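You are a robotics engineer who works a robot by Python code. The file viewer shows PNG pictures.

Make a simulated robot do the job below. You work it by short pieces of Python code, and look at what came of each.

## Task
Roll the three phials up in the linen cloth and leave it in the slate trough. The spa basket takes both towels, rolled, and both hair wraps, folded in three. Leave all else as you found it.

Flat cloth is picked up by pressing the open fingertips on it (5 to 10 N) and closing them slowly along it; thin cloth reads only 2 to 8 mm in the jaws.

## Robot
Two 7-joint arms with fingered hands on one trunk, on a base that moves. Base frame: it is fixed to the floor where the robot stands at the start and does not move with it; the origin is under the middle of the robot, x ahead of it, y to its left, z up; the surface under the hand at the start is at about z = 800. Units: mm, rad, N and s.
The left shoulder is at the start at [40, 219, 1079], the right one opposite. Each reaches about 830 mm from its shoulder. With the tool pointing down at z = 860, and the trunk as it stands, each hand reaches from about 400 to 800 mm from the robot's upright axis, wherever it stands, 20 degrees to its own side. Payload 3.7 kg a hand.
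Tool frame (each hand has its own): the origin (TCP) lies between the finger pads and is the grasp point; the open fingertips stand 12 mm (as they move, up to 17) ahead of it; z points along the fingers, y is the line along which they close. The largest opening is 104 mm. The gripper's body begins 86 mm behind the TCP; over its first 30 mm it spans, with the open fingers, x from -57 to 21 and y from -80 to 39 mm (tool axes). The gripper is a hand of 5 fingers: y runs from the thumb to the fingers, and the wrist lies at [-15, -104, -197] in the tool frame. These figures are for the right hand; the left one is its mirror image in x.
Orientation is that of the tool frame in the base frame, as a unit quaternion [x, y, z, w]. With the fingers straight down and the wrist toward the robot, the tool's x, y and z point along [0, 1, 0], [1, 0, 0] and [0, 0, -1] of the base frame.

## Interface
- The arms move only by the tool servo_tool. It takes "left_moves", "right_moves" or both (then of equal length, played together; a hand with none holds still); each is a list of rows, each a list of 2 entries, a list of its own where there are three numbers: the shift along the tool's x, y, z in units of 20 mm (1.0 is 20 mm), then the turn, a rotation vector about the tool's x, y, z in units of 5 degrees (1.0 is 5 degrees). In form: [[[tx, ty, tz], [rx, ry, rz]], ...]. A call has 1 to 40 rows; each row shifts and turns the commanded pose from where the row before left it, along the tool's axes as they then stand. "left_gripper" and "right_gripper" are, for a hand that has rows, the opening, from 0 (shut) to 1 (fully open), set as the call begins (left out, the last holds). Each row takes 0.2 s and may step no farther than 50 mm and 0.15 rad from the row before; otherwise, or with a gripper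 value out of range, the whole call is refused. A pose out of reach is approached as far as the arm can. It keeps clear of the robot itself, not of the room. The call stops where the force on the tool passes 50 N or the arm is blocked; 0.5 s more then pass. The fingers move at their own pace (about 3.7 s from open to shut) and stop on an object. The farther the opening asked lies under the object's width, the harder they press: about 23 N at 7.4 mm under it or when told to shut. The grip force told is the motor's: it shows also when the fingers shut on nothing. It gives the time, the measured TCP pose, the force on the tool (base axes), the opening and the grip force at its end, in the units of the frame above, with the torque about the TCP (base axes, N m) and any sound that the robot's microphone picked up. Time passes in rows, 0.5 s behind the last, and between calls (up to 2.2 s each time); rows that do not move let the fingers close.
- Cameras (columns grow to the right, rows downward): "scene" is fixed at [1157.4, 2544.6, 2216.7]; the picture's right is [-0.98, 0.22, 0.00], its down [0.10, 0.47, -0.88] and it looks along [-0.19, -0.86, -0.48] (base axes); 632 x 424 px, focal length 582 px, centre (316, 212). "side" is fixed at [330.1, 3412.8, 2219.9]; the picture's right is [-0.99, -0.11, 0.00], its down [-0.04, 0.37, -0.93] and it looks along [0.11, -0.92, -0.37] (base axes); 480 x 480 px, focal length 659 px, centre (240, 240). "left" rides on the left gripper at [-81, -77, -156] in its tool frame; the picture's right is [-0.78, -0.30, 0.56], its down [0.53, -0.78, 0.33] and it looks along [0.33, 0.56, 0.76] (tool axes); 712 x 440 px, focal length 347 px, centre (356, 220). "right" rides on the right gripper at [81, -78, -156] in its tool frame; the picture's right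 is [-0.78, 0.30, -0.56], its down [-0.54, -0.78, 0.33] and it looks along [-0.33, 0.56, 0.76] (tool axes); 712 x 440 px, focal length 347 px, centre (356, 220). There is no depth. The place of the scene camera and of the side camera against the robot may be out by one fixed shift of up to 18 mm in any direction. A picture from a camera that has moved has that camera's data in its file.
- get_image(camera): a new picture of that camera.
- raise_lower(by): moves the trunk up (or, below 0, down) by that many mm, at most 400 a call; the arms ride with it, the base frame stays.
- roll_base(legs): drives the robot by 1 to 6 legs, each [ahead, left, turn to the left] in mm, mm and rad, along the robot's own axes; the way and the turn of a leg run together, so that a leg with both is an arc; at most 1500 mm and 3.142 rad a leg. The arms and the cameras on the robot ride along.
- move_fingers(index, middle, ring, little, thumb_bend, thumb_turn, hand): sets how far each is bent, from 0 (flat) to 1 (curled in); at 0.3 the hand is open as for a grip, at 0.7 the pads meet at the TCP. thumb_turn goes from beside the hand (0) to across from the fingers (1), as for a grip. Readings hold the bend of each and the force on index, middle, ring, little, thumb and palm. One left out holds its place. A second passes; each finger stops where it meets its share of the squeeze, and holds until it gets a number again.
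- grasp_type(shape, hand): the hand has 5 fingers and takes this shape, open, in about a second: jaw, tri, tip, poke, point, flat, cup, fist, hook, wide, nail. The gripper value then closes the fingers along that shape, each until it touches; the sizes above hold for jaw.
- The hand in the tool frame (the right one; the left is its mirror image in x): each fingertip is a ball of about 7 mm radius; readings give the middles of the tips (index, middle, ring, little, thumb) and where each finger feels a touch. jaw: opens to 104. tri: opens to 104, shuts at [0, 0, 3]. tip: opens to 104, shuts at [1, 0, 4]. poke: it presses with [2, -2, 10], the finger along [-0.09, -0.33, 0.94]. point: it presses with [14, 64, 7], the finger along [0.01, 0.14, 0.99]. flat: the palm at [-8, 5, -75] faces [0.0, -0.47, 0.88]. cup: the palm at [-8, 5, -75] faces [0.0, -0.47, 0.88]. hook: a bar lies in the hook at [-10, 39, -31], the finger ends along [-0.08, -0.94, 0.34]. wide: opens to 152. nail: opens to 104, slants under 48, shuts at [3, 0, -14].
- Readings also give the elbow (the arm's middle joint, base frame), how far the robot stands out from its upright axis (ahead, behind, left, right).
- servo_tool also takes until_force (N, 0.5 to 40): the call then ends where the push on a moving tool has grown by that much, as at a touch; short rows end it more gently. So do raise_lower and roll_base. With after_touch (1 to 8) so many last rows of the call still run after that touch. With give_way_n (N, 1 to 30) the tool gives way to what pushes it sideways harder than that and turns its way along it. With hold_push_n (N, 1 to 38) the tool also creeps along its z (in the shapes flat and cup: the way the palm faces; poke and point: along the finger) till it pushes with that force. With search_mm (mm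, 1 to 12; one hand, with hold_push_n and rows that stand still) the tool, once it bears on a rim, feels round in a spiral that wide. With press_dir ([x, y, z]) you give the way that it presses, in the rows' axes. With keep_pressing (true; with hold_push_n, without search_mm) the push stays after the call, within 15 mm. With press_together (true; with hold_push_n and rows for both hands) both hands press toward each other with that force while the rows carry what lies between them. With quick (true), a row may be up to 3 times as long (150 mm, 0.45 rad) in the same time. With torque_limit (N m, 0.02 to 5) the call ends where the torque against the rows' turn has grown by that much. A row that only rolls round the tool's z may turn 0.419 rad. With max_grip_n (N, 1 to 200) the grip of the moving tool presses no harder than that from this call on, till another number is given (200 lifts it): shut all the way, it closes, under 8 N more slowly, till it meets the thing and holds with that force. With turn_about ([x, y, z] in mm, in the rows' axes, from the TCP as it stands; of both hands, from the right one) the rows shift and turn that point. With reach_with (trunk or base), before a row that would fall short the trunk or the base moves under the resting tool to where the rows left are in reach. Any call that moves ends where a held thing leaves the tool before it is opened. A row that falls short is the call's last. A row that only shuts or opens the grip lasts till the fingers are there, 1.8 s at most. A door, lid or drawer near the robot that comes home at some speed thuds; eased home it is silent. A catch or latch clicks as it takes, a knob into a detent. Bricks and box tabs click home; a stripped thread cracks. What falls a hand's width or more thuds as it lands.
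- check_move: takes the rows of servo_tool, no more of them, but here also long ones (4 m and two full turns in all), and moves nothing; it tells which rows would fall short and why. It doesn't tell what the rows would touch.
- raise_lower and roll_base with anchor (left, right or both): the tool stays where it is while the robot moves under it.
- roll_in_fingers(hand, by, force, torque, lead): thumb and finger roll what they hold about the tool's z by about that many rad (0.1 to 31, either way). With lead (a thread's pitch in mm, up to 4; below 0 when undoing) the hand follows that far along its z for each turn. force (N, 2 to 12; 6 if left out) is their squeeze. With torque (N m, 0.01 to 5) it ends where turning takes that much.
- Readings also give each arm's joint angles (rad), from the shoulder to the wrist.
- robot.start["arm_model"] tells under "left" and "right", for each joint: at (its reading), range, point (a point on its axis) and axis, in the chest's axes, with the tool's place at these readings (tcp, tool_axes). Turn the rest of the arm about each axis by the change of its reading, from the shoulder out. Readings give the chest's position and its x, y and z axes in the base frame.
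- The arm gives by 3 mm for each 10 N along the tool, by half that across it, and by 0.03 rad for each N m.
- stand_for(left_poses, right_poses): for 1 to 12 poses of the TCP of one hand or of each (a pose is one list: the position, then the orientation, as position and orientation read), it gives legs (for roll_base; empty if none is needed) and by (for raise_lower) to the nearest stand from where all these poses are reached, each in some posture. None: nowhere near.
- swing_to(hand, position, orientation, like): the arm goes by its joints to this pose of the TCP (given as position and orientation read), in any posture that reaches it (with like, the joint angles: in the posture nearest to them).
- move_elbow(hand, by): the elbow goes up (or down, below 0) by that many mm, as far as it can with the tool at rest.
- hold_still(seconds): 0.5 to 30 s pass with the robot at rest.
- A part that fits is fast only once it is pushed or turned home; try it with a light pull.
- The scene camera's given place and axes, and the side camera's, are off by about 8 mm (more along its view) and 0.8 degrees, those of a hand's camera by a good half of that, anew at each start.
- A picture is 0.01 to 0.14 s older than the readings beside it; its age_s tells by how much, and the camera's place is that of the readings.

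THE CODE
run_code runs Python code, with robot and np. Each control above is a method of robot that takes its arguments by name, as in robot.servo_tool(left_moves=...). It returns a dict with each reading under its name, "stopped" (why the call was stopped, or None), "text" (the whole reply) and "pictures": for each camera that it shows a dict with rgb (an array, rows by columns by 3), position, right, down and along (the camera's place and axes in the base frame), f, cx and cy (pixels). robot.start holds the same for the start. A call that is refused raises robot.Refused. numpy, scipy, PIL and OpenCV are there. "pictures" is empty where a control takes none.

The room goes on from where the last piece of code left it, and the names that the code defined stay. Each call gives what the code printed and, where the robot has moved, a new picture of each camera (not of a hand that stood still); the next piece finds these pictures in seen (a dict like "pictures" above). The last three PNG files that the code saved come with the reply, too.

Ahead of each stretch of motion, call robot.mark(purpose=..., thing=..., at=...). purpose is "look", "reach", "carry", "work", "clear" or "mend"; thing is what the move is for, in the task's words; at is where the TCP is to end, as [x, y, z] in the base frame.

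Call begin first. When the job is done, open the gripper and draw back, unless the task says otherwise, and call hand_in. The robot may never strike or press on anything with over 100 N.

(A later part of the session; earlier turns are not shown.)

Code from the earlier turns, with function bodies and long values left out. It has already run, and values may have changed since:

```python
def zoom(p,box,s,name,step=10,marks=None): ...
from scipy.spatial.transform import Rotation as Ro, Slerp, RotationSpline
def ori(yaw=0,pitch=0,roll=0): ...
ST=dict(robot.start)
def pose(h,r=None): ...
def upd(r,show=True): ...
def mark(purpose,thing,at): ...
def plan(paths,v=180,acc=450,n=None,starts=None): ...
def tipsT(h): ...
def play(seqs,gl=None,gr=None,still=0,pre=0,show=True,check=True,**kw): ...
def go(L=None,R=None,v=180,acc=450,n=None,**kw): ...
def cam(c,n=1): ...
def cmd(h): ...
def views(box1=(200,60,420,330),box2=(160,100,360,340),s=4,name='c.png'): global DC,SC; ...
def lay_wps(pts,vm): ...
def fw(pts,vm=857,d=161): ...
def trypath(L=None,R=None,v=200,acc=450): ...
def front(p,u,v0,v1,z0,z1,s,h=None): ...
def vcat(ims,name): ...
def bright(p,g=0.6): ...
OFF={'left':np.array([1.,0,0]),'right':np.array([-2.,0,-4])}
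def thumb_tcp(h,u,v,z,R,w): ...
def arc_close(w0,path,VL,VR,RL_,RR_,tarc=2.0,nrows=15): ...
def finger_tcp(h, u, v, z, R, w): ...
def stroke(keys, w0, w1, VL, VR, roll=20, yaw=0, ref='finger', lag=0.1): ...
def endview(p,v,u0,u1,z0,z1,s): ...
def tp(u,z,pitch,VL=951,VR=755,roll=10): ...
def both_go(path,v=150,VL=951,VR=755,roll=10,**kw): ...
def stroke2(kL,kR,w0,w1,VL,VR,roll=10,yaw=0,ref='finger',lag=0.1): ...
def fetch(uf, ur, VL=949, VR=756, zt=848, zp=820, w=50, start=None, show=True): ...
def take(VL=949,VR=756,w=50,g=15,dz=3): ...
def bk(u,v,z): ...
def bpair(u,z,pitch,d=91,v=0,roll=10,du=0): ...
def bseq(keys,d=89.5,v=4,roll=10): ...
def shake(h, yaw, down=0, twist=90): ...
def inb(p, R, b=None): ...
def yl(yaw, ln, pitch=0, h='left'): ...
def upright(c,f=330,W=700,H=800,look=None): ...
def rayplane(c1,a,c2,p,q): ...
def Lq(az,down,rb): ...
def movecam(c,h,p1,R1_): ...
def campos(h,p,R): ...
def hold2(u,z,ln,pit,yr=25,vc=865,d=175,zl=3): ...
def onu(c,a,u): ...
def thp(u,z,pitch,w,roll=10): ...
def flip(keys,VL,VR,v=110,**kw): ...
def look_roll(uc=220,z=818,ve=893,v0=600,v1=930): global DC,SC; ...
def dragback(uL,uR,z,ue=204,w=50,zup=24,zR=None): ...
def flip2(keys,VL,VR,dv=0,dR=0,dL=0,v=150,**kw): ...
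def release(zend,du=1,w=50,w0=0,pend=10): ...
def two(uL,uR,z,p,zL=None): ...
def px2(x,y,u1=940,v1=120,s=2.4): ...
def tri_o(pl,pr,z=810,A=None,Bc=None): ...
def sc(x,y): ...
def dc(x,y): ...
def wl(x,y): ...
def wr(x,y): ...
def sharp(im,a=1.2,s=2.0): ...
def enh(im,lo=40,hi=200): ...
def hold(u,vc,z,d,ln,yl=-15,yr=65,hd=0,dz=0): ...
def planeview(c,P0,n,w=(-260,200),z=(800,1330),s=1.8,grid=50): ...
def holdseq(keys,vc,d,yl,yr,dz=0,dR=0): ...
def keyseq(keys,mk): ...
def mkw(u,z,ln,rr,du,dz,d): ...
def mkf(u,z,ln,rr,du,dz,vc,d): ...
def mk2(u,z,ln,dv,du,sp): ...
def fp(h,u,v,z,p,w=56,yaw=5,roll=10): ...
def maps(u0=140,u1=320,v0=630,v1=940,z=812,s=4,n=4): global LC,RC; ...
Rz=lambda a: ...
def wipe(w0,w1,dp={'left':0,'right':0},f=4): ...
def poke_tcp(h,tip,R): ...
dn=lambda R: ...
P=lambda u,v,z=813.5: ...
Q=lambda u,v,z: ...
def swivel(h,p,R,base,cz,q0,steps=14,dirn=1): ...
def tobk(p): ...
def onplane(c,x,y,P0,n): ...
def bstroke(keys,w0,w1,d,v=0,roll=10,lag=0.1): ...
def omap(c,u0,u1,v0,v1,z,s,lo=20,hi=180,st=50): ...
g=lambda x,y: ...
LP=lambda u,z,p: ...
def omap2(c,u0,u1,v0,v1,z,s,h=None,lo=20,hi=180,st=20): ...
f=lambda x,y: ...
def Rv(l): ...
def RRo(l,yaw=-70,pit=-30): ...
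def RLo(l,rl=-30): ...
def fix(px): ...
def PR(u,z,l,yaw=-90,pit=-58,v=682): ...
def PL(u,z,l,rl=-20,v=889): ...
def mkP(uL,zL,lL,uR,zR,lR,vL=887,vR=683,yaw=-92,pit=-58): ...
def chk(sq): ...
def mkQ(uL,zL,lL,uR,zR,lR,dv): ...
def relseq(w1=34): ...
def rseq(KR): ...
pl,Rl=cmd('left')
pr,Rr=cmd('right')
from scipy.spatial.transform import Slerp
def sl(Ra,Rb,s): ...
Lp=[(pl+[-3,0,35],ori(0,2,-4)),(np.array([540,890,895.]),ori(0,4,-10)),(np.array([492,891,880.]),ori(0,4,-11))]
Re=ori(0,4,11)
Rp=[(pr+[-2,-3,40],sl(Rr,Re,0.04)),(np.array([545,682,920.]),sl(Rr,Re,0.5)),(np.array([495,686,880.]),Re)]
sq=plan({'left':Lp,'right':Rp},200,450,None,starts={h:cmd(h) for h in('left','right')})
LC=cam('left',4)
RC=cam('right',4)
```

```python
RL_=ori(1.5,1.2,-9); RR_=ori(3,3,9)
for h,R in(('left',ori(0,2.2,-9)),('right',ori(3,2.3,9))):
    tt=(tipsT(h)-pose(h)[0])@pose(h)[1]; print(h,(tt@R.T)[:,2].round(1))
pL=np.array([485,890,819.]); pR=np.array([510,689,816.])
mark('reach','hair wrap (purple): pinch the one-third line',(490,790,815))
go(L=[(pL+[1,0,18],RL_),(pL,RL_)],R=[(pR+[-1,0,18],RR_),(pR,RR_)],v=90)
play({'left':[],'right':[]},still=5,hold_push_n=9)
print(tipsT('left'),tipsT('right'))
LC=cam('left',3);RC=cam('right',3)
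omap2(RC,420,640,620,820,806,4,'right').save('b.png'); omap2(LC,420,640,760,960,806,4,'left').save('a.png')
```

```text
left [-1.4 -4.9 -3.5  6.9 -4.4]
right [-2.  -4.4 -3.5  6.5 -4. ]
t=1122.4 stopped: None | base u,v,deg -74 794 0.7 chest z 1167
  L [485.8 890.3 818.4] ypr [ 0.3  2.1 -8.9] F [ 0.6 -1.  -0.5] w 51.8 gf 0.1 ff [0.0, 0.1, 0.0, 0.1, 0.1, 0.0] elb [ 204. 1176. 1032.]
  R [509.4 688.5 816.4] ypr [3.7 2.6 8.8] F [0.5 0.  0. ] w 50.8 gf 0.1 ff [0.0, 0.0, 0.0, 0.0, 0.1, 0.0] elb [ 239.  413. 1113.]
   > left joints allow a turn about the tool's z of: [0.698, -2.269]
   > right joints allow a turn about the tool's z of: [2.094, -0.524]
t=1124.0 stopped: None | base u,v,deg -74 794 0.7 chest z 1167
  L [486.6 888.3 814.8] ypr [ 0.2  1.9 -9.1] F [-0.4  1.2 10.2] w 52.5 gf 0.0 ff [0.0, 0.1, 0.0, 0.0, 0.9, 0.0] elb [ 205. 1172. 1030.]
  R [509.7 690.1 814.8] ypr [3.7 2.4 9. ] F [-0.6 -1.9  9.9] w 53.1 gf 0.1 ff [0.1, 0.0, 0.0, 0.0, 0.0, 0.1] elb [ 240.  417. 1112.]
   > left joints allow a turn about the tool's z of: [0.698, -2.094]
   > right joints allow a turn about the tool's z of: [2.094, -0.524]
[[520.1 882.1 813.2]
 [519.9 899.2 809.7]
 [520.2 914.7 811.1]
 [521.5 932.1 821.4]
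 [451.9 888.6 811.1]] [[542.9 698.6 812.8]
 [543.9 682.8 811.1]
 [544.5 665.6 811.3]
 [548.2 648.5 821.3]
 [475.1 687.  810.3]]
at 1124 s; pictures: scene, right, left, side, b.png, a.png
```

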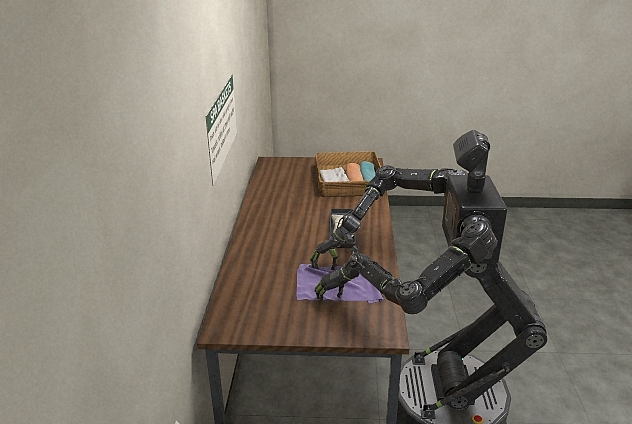

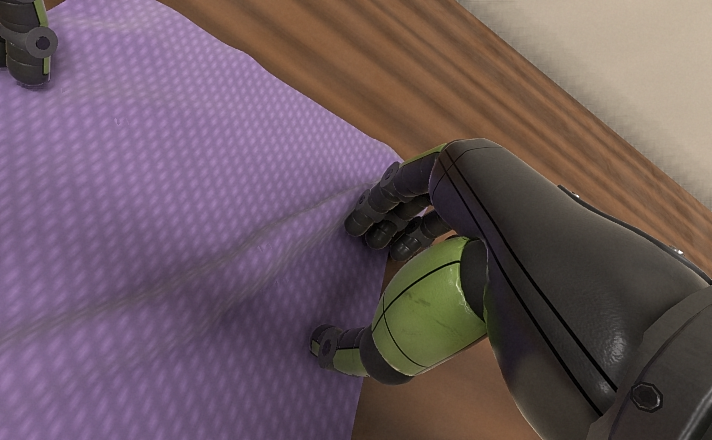

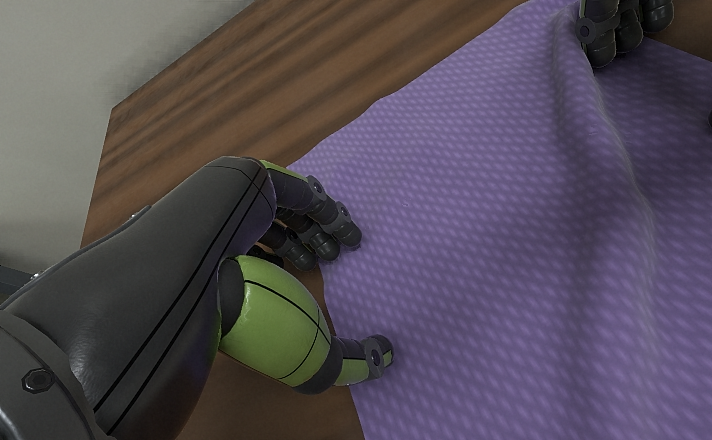

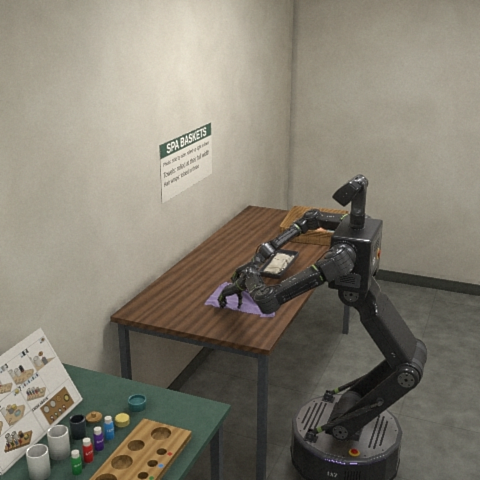

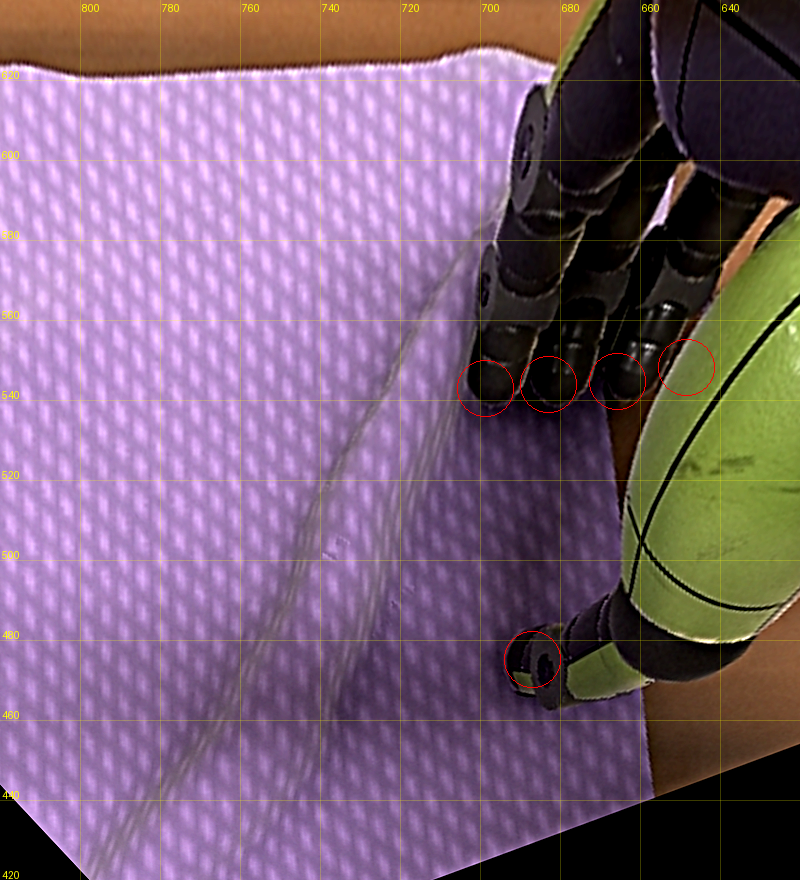

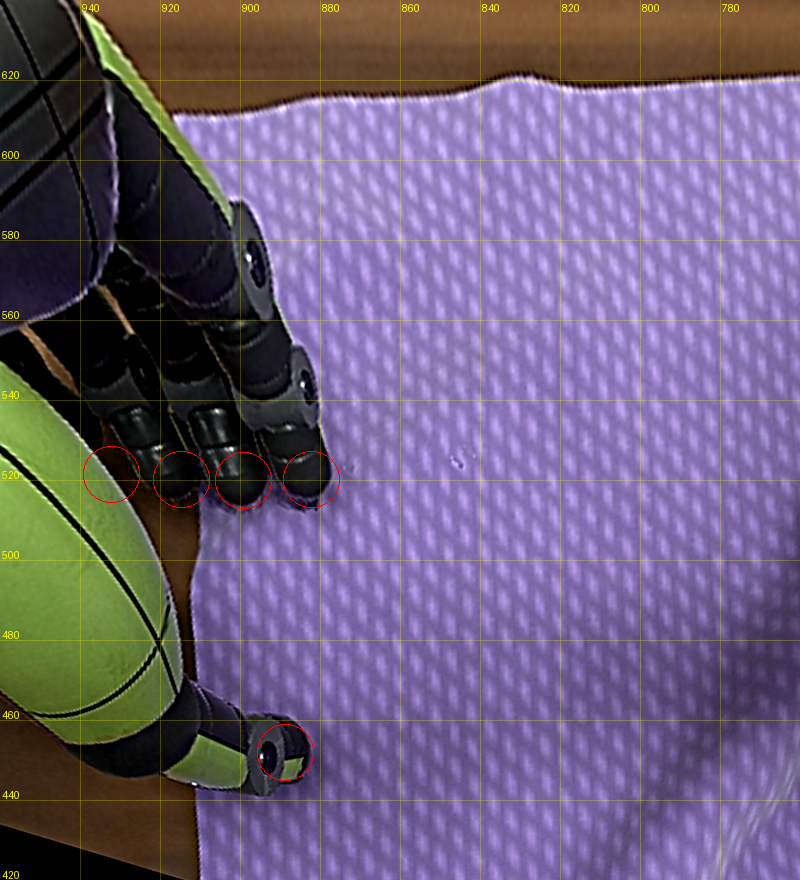

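```python
seqs={}
for h,d,R in(('left',np.array([-9,0,0.]),RL_),('right',np.array([-17,-2,0.]),RR_)):
    p=cmd(h)[0]; seqs[h]=[(p+d*s,R) for s in (.2,.36,.52,.68,.84,1)]
play(seqs,gl=14/104,gr=14/104,still=1,hold_push_n=9,max_grip_n=20,check=False)
print(tipsT('left'),tipsT('right'))
LC=cam('left',3);RC=cam('right',3)
zoom(LC,(200,100,712,440),2.2,'a.png',step=0); zoom(RC,(0,60,512,400),2.2,'b.png',step=0)
views((280,200,430,330),(190,230,310,340),7)
```

```text
t=1125.9 stopped: None | base u,v,deg -74 794 0.7 chest z 1167
  L [480.5 887.6 813.1] ypr [ 0.2  3.  -8.8] F [ 4.  -0.8  9.7] w 7.9 gf 1.4 ff [0.1, 0.0, 4.9, 0.0, 0.1, 0.0] elb [ 201. 1175. 1027.]
  R [495.  688.6 813.5] ypr [3.9 3.3 8.7] F [3.2 0.  8.3] w 10.9 gf 1.3 ff [0.1, 0.0, 3.8, 0.1, 0.1, 0.0] elb [ 232.  407. 1108.]
   > left joints allow a turn about the tool's z of: [0.698, -2.269]
   > right joints allow a turn about the tool's z of: [2.269, -0.524]
[[486.  881.5 810.7]
 [488.6 897.8 809. ]
 [483.5 915.6 809.8]
 [485.6 931.7 819.1]
 [470.4 887.8 811.9]] [[503.4 695.4 812.3]
 [505.2 679.1 810.5]
 [505.6 662.1 809.7]
 [506.6 644.4 819. ]
 [486.2 687.9 812.2]]
at 1126 s; pictures: scene, right, left, side, a.png, b.png
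```

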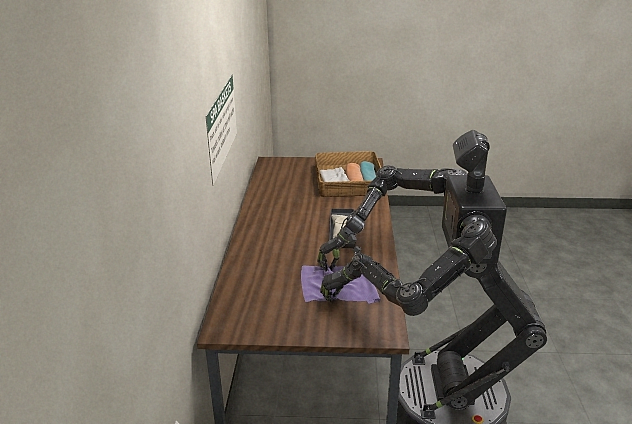

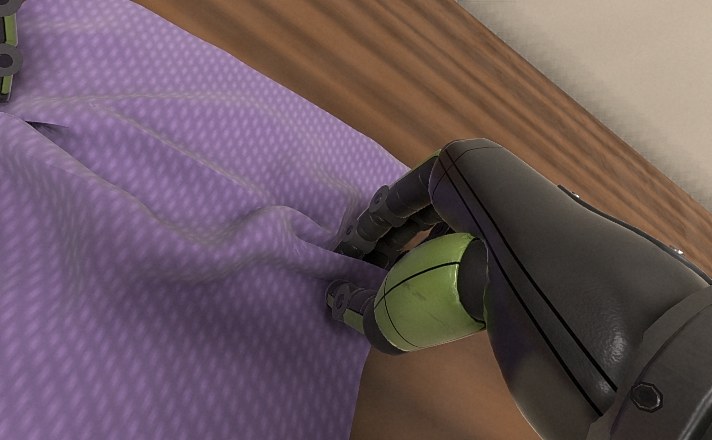

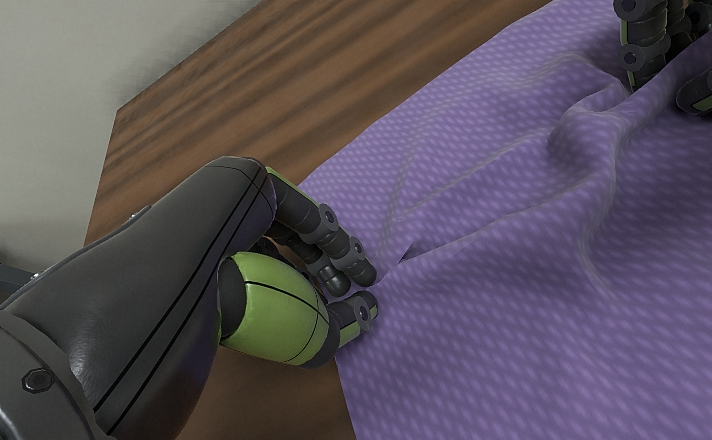

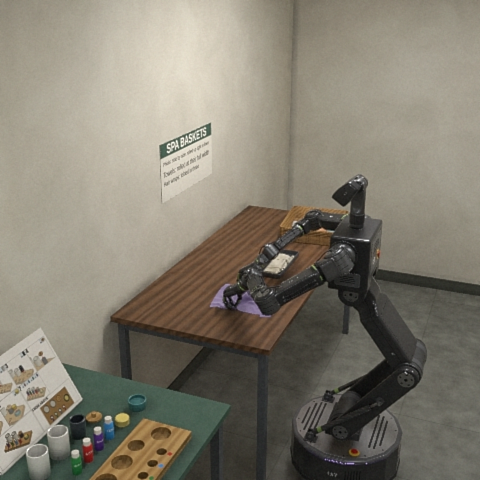

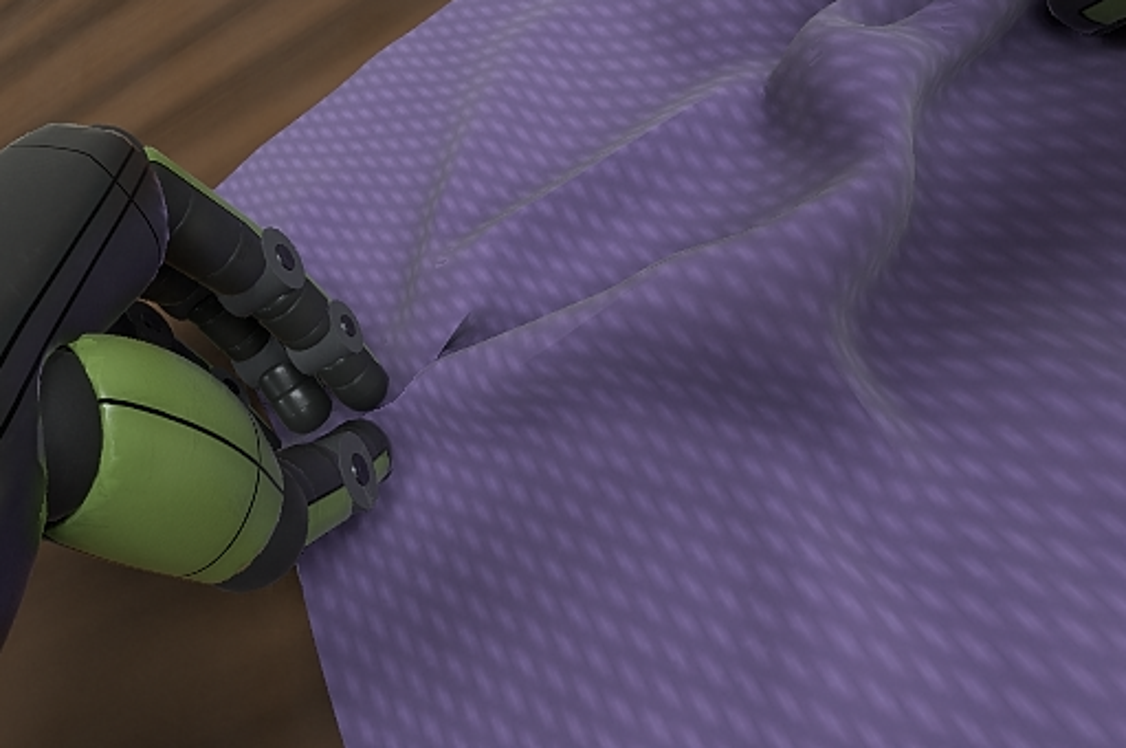

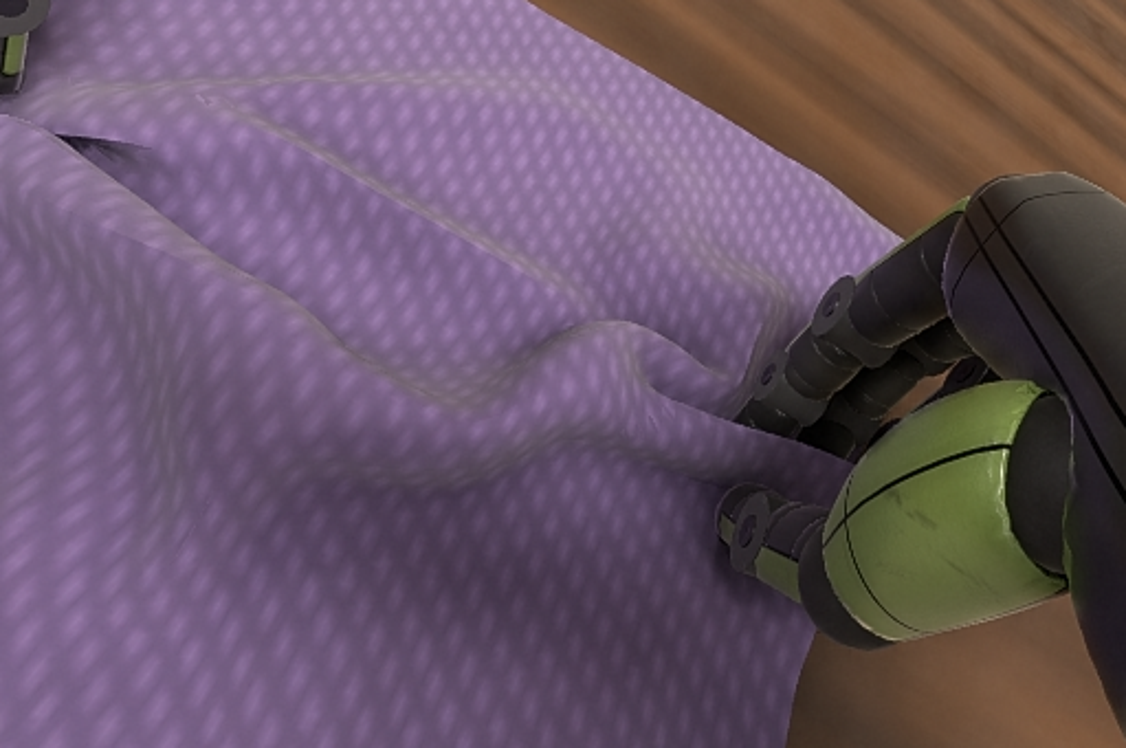

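```python
p=cmd('right')[0]
mark('reach','hair wrap (purple): shut the right pinch',(495,689,813))
play({'right':[(p+[1,0,0],ori(3,6,9)),(p+[2,0,0],ori(3,9,9))]},gr=0,still=4,hold_push_n=6,max_grip_n=20,check=False)
print(tipsT('right'))
mark('mend','hair wrap (purple): pinch the left side again',(455,887,815))
pl=cmd('left')[0]; RL2=ori(1.5,3.2,-6)
sq={'left':[(np.array(x,float),R) for x,R in[((479,887.5,818),RL_),((475,887.5,824),ori(1.5,2,-8)),((471,887,828),ori(1.5,2,-7)),((467,887,830),RL2),((463,887,830),RL2),((460,887,829),RL2),((457,887,827),RL2),((455,887,823),RL2),((454,887,819),RL2)]]}
play(sq,gl=52/104)
LC=cam('left',3);RC=cam('right',3)
omap2(LC,380,620,760,960,806,4,'left').save('a.png'); zoom(RC,(0,60,512,400),2.2,'b.png',step=0)
print(tipsT('left'))
```

```text
t=1128.0 stopped: None | base u,v,deg -74 794 0.7 chest z 1167
  L [480.1 887.4 813.1] ypr [ 0.2  2.8 -9. ] F [ 3.1 -0.8  9.9] w 7.9 gf 0.5 ff [0.0, 0.1, 2.4, 0.0, 0.1, 0.1] elb [ 201. 1175. 1027.]
  R [495.6 688.3 814. ] ypr [3.7 8.9 8.5] F [1.8 0.6 7.9] w 2.3 gf 20.0 ff [0.0, 0.0, 2.2, 0.0, 0.0, 0.0] elb [ 224.  400. 1094.]
   > right joints allow a turn about the tool's z of: [2.618, -2.443]
[[502.8 693.9 811.8]
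 [502.6 678.7 810.4]
 [499.9 661.9 809.7]
 [501.5 644.7 819.8]
 [491.3 687.  812.1]]
t=1130.1 stopped: None | base u,v,deg -74 794 0.7 chest z 1167
  L [452.  888.3 815.6] ypr [ 0.4  4.4 -6.1] F [ 0.4 -0.7  1.9] w 50.8 gf 0.0 ff [0.0, 0.1, 0.0, 0.0, 0.1, 0.0] elb [ 193. 1182. 1022.]
  R [495.6 688.4 814.1] ypr [3.7 8.9 8.6] F [1.5 0.5 7.1] w 2.0 gf 20.2 ff [0.0, 0.0, 1.4, 0.1, 0.0, 0.0] elb [ 224.  400. 1094.]
   > left joints allow a turn about the tool's z of: [0.873, -2.269]
[[485.3 882.2 814.2]
 [485.  899.3 812.4]
 [484.9 916.2 815.6]
 [485.7 932.9 825.3]
 [418.1 887.9 810.1]]
at 1130 s; pictures: scene, right, left, side, a.png, b.png
```

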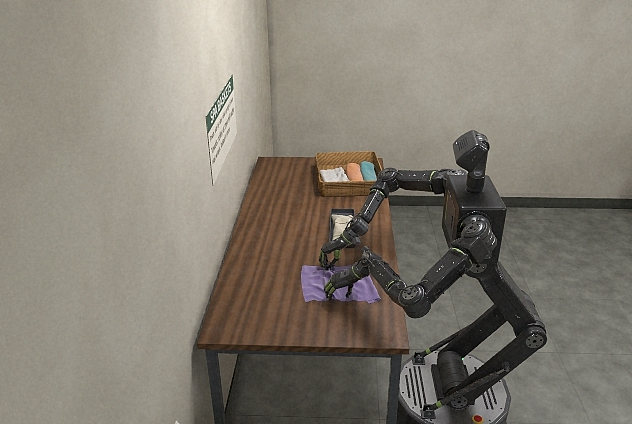

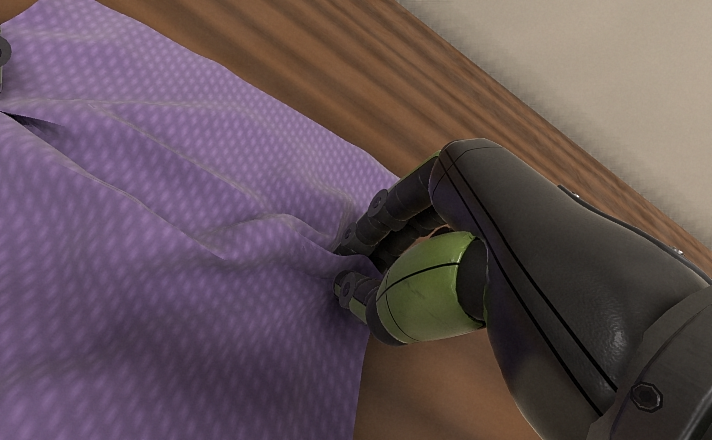

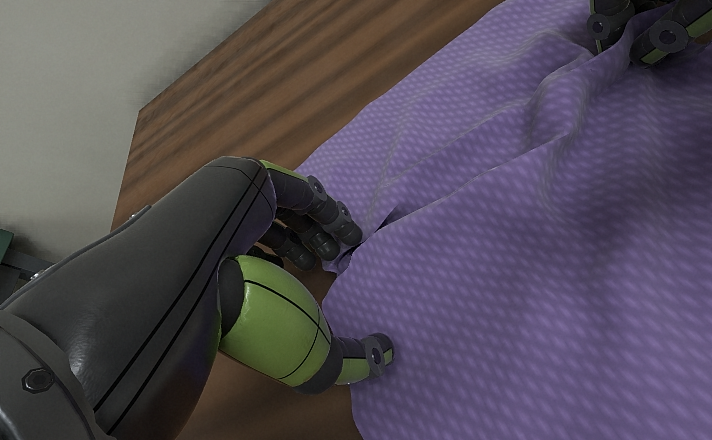

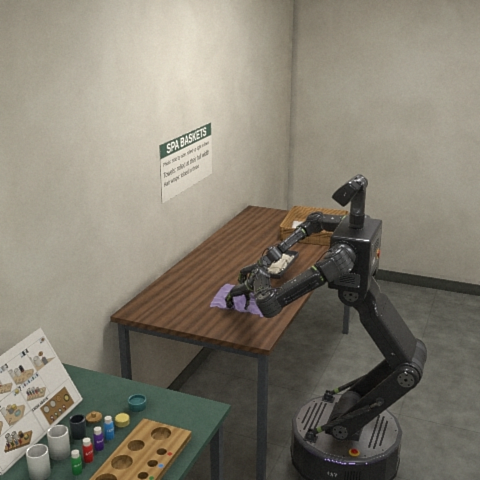

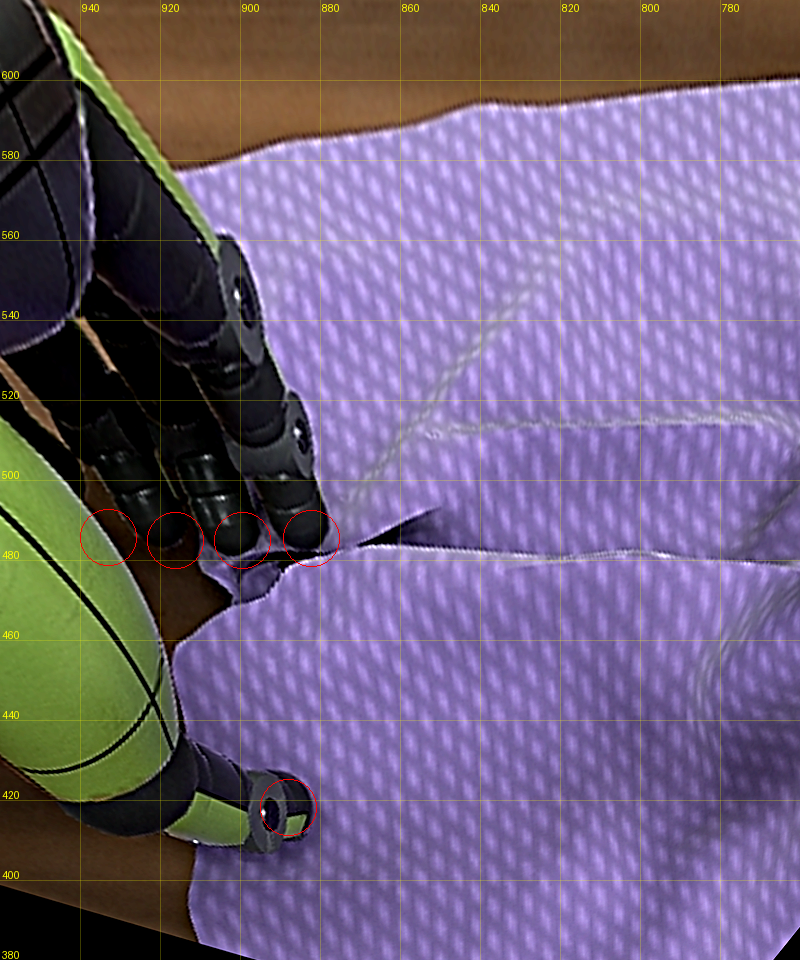

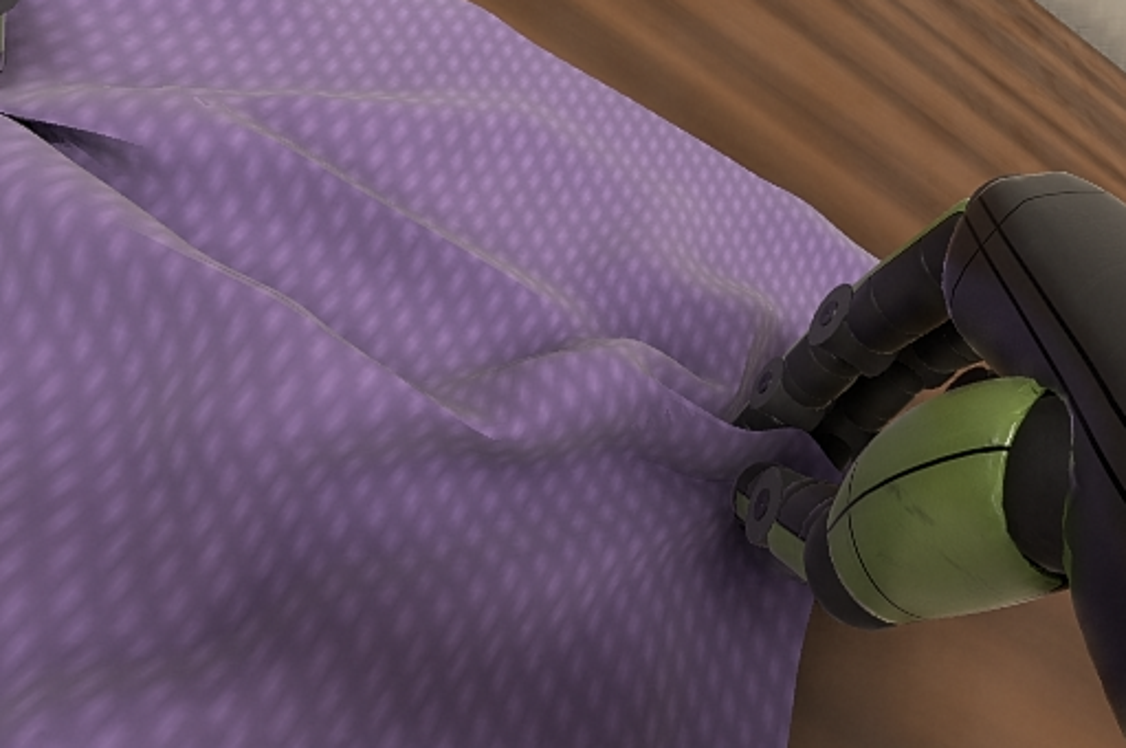

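```python
RL3=ori(1.5,1.0,-6)
pl=cmd('left')[0]
play({'left':[(pl+[0.5,0,-2],RL3)]},still=2,hold_push_n=6,check=False)
print(tipsT('left'))
pl=cmd('left')[0]
sq={'left':[(pl+np.array([8,0,0.])*s,ori(1.5,1.0,-6)) for s in np.linspace(0.12,1,9)]}
play(sq,gl=100/104,still=1,hold_push_n=6,check=False)
LC=cam('left',3);RC=cam('right',3)
omap2(LC,380,640,760,960,806,4,'left').save('a.png'); zoom(RC,(0,0,512,400),2.2,'b.png',step=0)
print(tipsT('left'))
```

```text
t=1130.8 stopped: None | base u,v,deg -74 794 0.7 chest z 1167
  L [452.6 887.5 814.1] ypr [ 0.2  2.1 -6.4] F [ 0.5 -0.6  5.3] w 51.2 gf 0.1 ff [0.0, 0.1, 0.0, 0.0, 0.1, 0.0] elb [ 196. 1179. 1024.]
  R [495.6 688.4 814.1] ypr [3.7 8.9 8.6] F [1.5 0.6 7.8] w 2.0 gf 20.2 ff [0.0, 0.2, 1.4, 0.0, 0.1, 0.1] elb [ 224.  400. 1094.]
   > left joints allow a turn about the tool's z of: [0.873, -2.443]
[[485.9 881.2 811.4]
 [485.5 898.3 809.6]
 [485.6 915.2 812.6]
 [486.9 931.9 822.3]
 [419.4 887.9 809.7]]
t=1133.6 stopped: None | base u,v,deg -74 794 0.7 chest z 1167
  L [459.3 887.  812.9] ypr [ 0.4  1.7 -6.4] F [-1.1 -1.4  5.7] w 97.4 gf 0.0 ff [0.1, 0.0, 0.0, 0.0, 0.0, 0.1] elb [ 199. 1175. 1024.]
  R [495.5 688.2 814. ] ypr [3.7 8.9 8.6] F [1.5 0.3 8. ] w 2.0 gf 19.8 ff [0.0, 0.0, 1.0, 0.0, 0.1, 0.0] elb [ 224.  400. 1094.]
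   > left joints allow a turn about the tool's z of: [0.873, -2.443]
[[514.4 880.7 810.4]
 [515.9 898.9 809.9]
 [516.  915.  809.6]
 [514.2 932.6 828. ]
 [403.8 886.3 809. ]]
at 1134 s; pictures: scene, left, side, a.png, b.png
```

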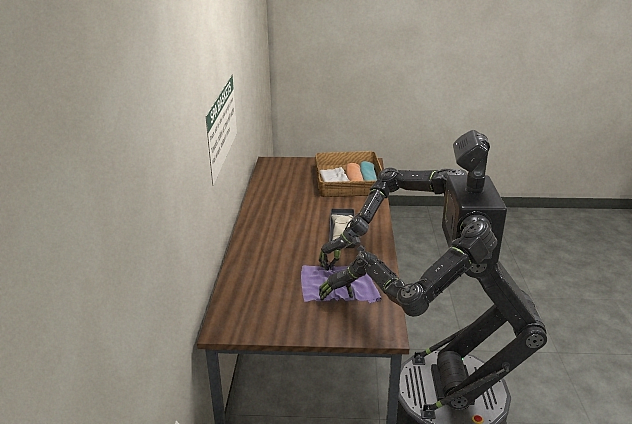

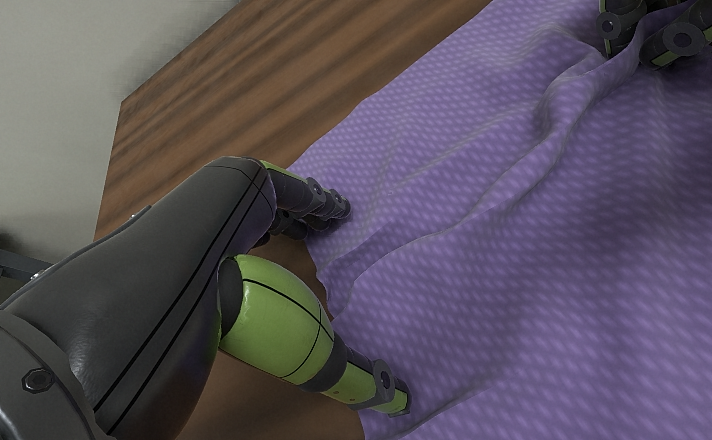

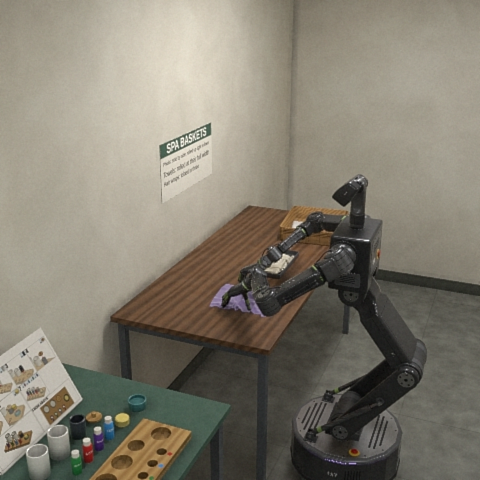

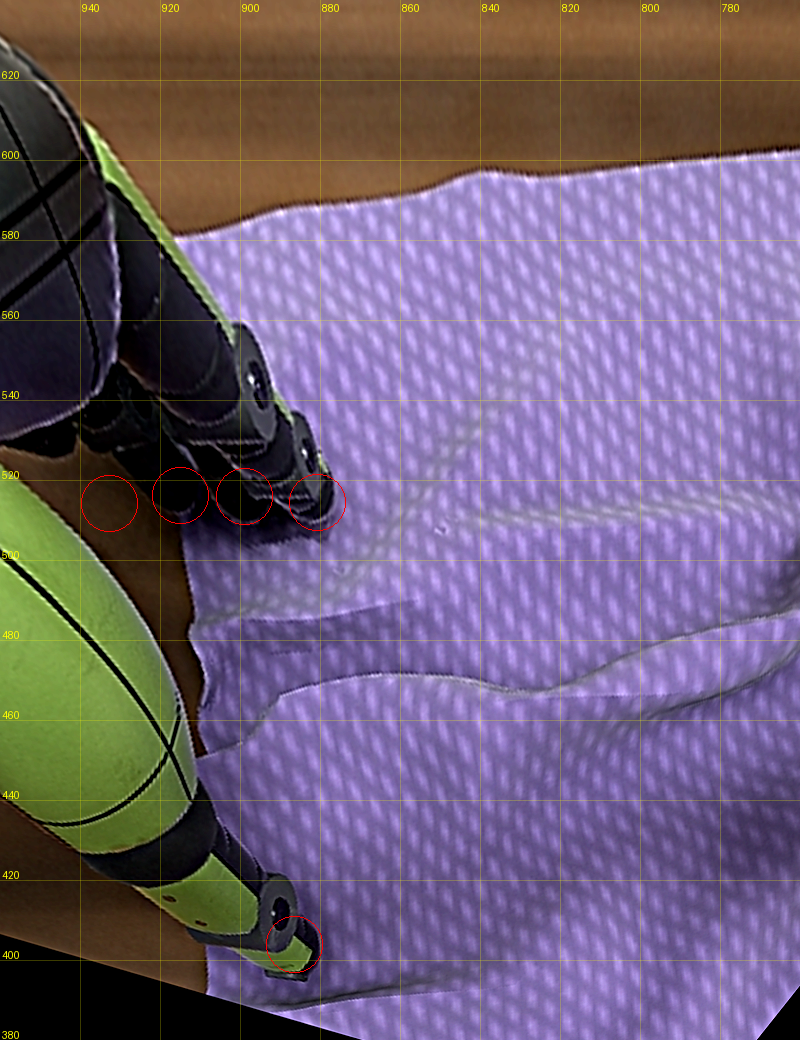

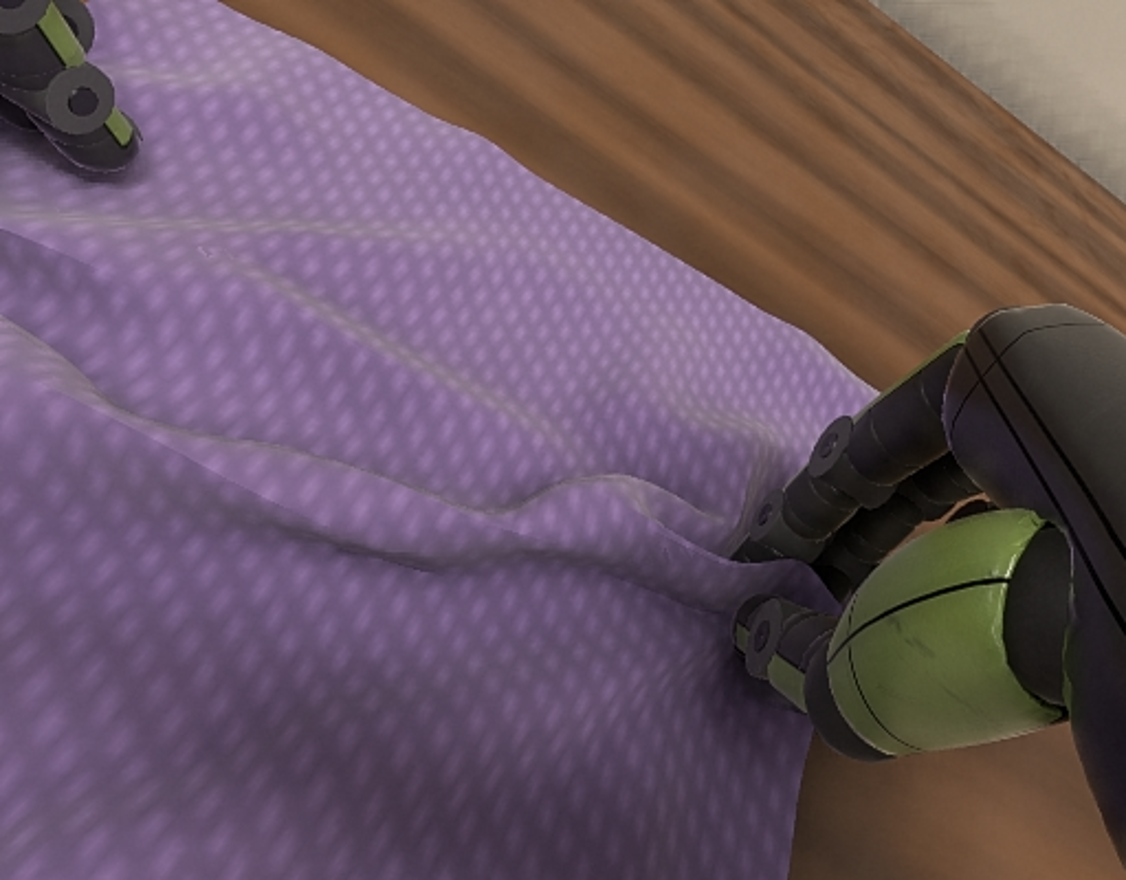

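```python
RL4=ori(1.5,2,-6)
pl=cmd('left')[0]
zs=[818,823,824,824,824,824,824,823,821,818,816]; us=np.linspace(460,467,11)
sq={'left':[(np.array([u,887,z],float),RL4) for u,z in zip(us,zs)]}
play({'left':sq['left'][:2]},show=False)
play({'left':sq['left'][2:]},gl=40/104)
play({'left':[]},still=3,hold_push_n=8)
print(tipsT('left'))
pl=cmd('left')[0]
sq={'left':[(pl+np.array([-14,0,0.])*s,ori(1.5,pp,-6)) for s,pp in zip((.25,.45,.65,.85,1),(2.8,3.6,4.8,6.2,7.5))]}
play(sq,gl=13/104,still=1,hold_push_n=8,max_grip_n=20,check=False)
print(tipsT('left'))
LC=cam('left',3);RC=cam('right',3)
zoom(LC,(200,100,712,440),2.2,'a.png',step=0); zoom(RC,(0,0,512,400),2.2,'b.png',step=0)
```

```text
t=1137.1 stopped: None | base u,v,deg -74 794 0.7 chest z 1167
  L [467.7 887.1 815.9] ypr [ 0.4  3.1 -6.3] F [ 0.5 -0.9 -0.7] w 40.6 gf 0.1 ff [0.0, 0.0, 0.0, 0.0, 0.0, 0.0] elb [ 199. 1173. 1023.]
  R [495.7 688.3 814. ] ypr [3.7 8.9 8.6] F [1.1 0.3 8.2] w 2.0 gf 20.3 ff [0.1, 0.0, 1.1, 0.0, 0.0, 0.0] elb [ 224.  400. 1094.]
   > left joints allow a turn about the tool's z of: [0.873, -2.443]
t=1137.9 stopped: None | base u,v,deg -74 794 0.8 chest z 1167
  L [467.9 885.4 814.2] ypr [ 0.3  3.1 -6.5] F [-0.5  0.4  7.8] w 41.2 gf 0.1 ff [0.0, 0.0, 0.0, 0.0, 0.1, 0.0] elb [ 200. 1171. 1022.]
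  R [495.5 688.3 814.1] ypr [3.5 8.9 8.6] F [1.6 0.3 7.5] w 2.0 gf 19.6 ff [0.0, 0.0, 0.7, 0.0, 0.0, 0.0] elb [ 224.  400. 1094.]
   > left joints allow a turn about the tool's z of: [0.873, -2.443]
[[495.5 878.7 812.4]
 [495.5 896.1 811. ]
 [496.7 914.2 812.8]
 [497.4 930.2 822.7]
 [440.4 885.7 809. ]]
t=1139.6 stopped: None | base u,v,deg -74 794 0.7 chest z 1167
  L [455.5 885.3 811.6] ypr [ 0.3  8.7 -6.3] F [ 1.3 -0.3  7.4] w 9.2 gf 2.3 ff [0.0, 0.0, 0.0, 0.0, 0.0, 0.1] elb [ 186. 1180. 1010.]
  R [495.6 688.4 814. ] ypr [3.5 8.9 8.6] F [1.5 0.2 7.6] w 2.0 gf 20.3 ff [0.0, 0.0, 0.7, 0.0, 0.0, 0.0] elb [ 224.  400. 1094.]
   > left joints allow a turn about the tool's z of: [0.873, -2.094]
[[464.  879.  810.3]
 [465.8 895.2 807.8]
 [460.5 913.6 807.9]
 [461.2 929.  819.9]
 [447.6 884.4 809.5]]
at 1140 s; pictures: scene, left, side, a.png, b.png
```

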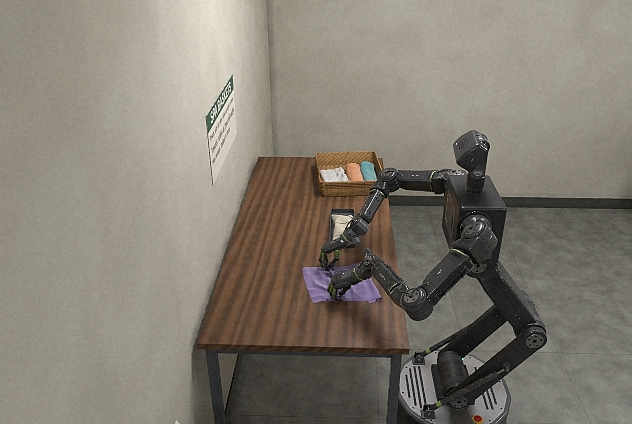

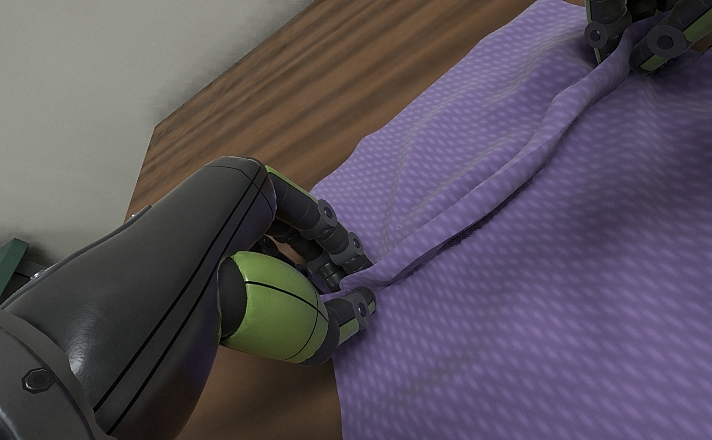

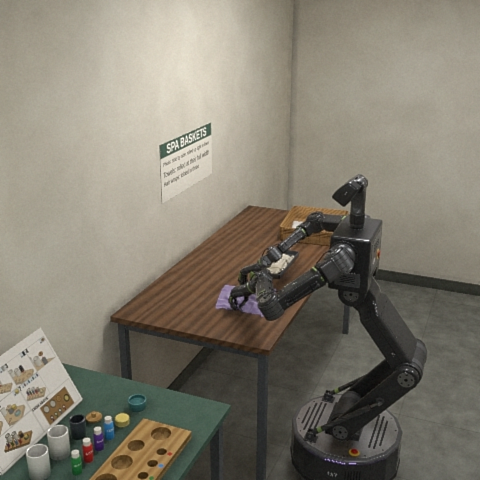

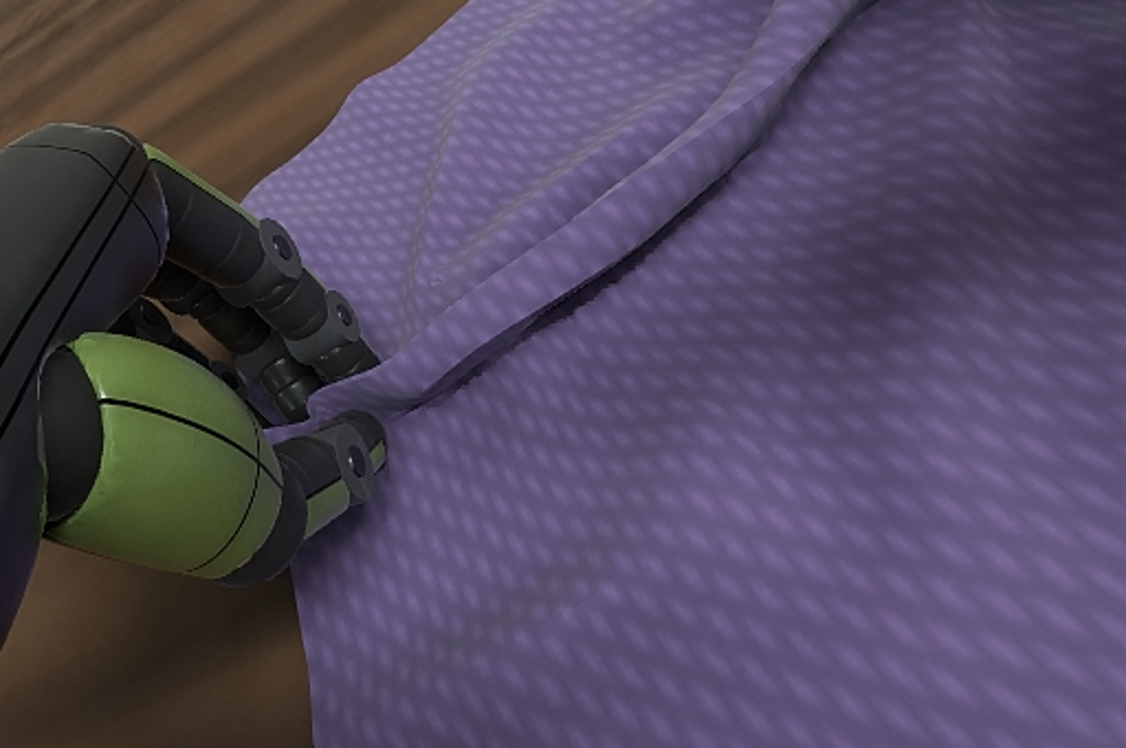

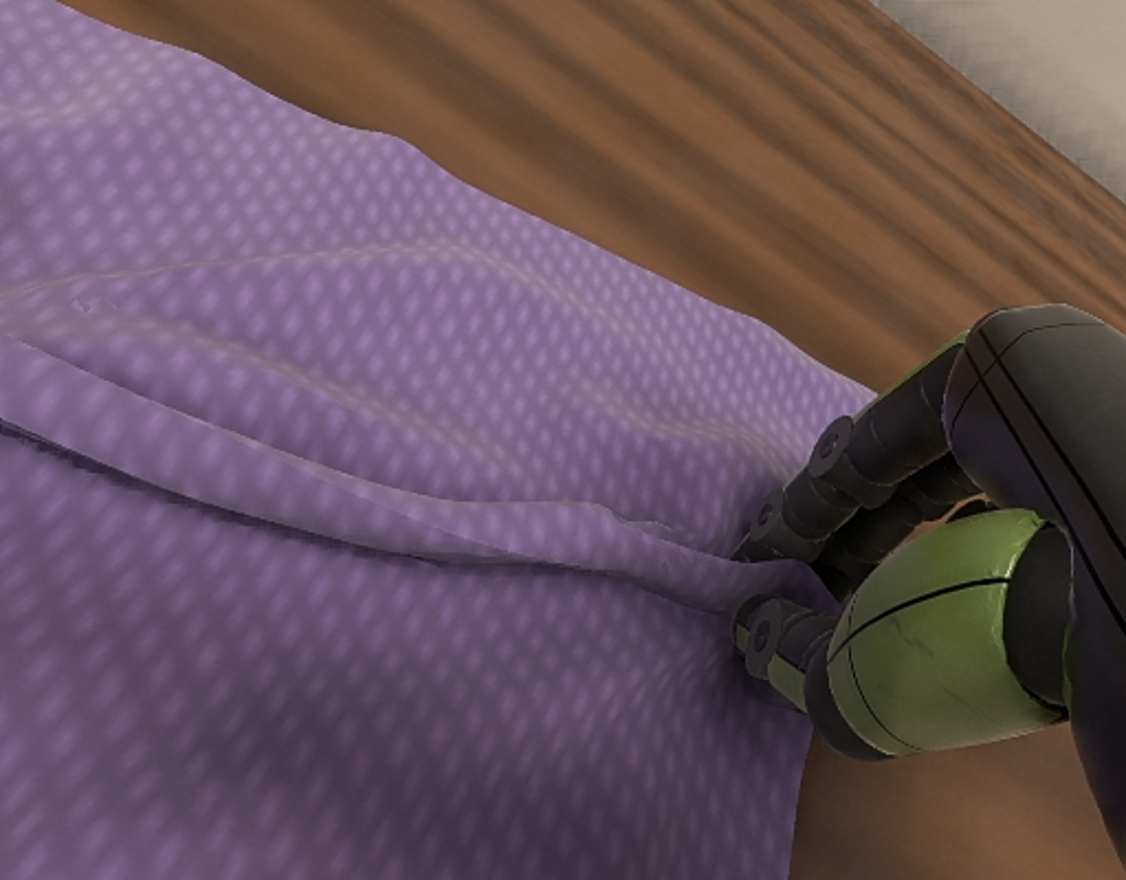

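```python
pl=cmd('left')[0]
play({'left':[(pl+[0,0,0],ori(1.5,8,-6))]},gl=0,still=4,hold_push_n=5,max_grip_n=20,check=False)
def gp(u,z,pitch,d=101,vc=787,roll=10,du=0,dz=0,yaw=0):
    return ((np.array([u+du,vc+d,z+dz])+OFF['left'],ori(yaw,pitch,-roll)),(np.array([u-du,vc-d,z-dz])+OFF['right'],ori(yaw,pitch,roll)))
W=[gp(474,845,8,99,du=-17),gp(480,900,7,100,du=-6)]
mark('carry','hair wrap (purple): lift by the one-third line',(520,787,1100))
go(L=[w[0] for w in W],R=[w[1] for w in W],v=110)
LC=cam('left',3);RC=cam('right',3)
views((280,180,430,330),(190,200,320,340),6)
```

```text
t=1141.1 stopped: None | base u,v,deg -74 794 0.7 chest z 1167
  L [455.2 885.2 811.8] ypr [ 0.3  9.5 -6.6] F [ 0.1 -0.3  5.9] w 4.0 gf 20.2 ff [0.0, 0.0, 0.1, 0.0, 0.0, 0.0] elb [ 185. 1182. 1009.]
  R [495.6 688.4 814. ] ypr [3.5 8.9 8.6] F [1.3 0.6 7.5] w 2.0 gf 20.2 ff [0.1, 0.2, 0.7, 0.1, 0.1, 0.0] elb [ 224.  400. 1094.]
   > left joints allow a turn about the tool's z of: [0.873, -2.094]
t=1143.5 stopped: None | base u,v,deg -74 794 0.7 chest z 1167
  L [476.2 887.3 898.2] ypr [ -1.    8.  -10.3] F [ 0.5 -1.2 -0.6] w 0.0 gf 19.9 ff [0.0, 0.0, 0.1, 0.0, 0.0, 0.0] elb [ 200. 1194. 1052.]
  R [484.9 686.2 894.1] ypr [0.7 6.6 9.8] F [ 0.7 -0.1 -0.3] w 0.0 gf 9.2 ff [0.1, 0.1, 0.0, 0.0, 0.1, 0.0] elb [ 223.  384. 1138.]
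   > left joints allow a turn about the tool's z of: [3.491, -2.269]
   > right joints allow a turn about the tool's z of: [2.269, -0.698]
at 1144 s; pictures: scene, right, left, side, c.png
```

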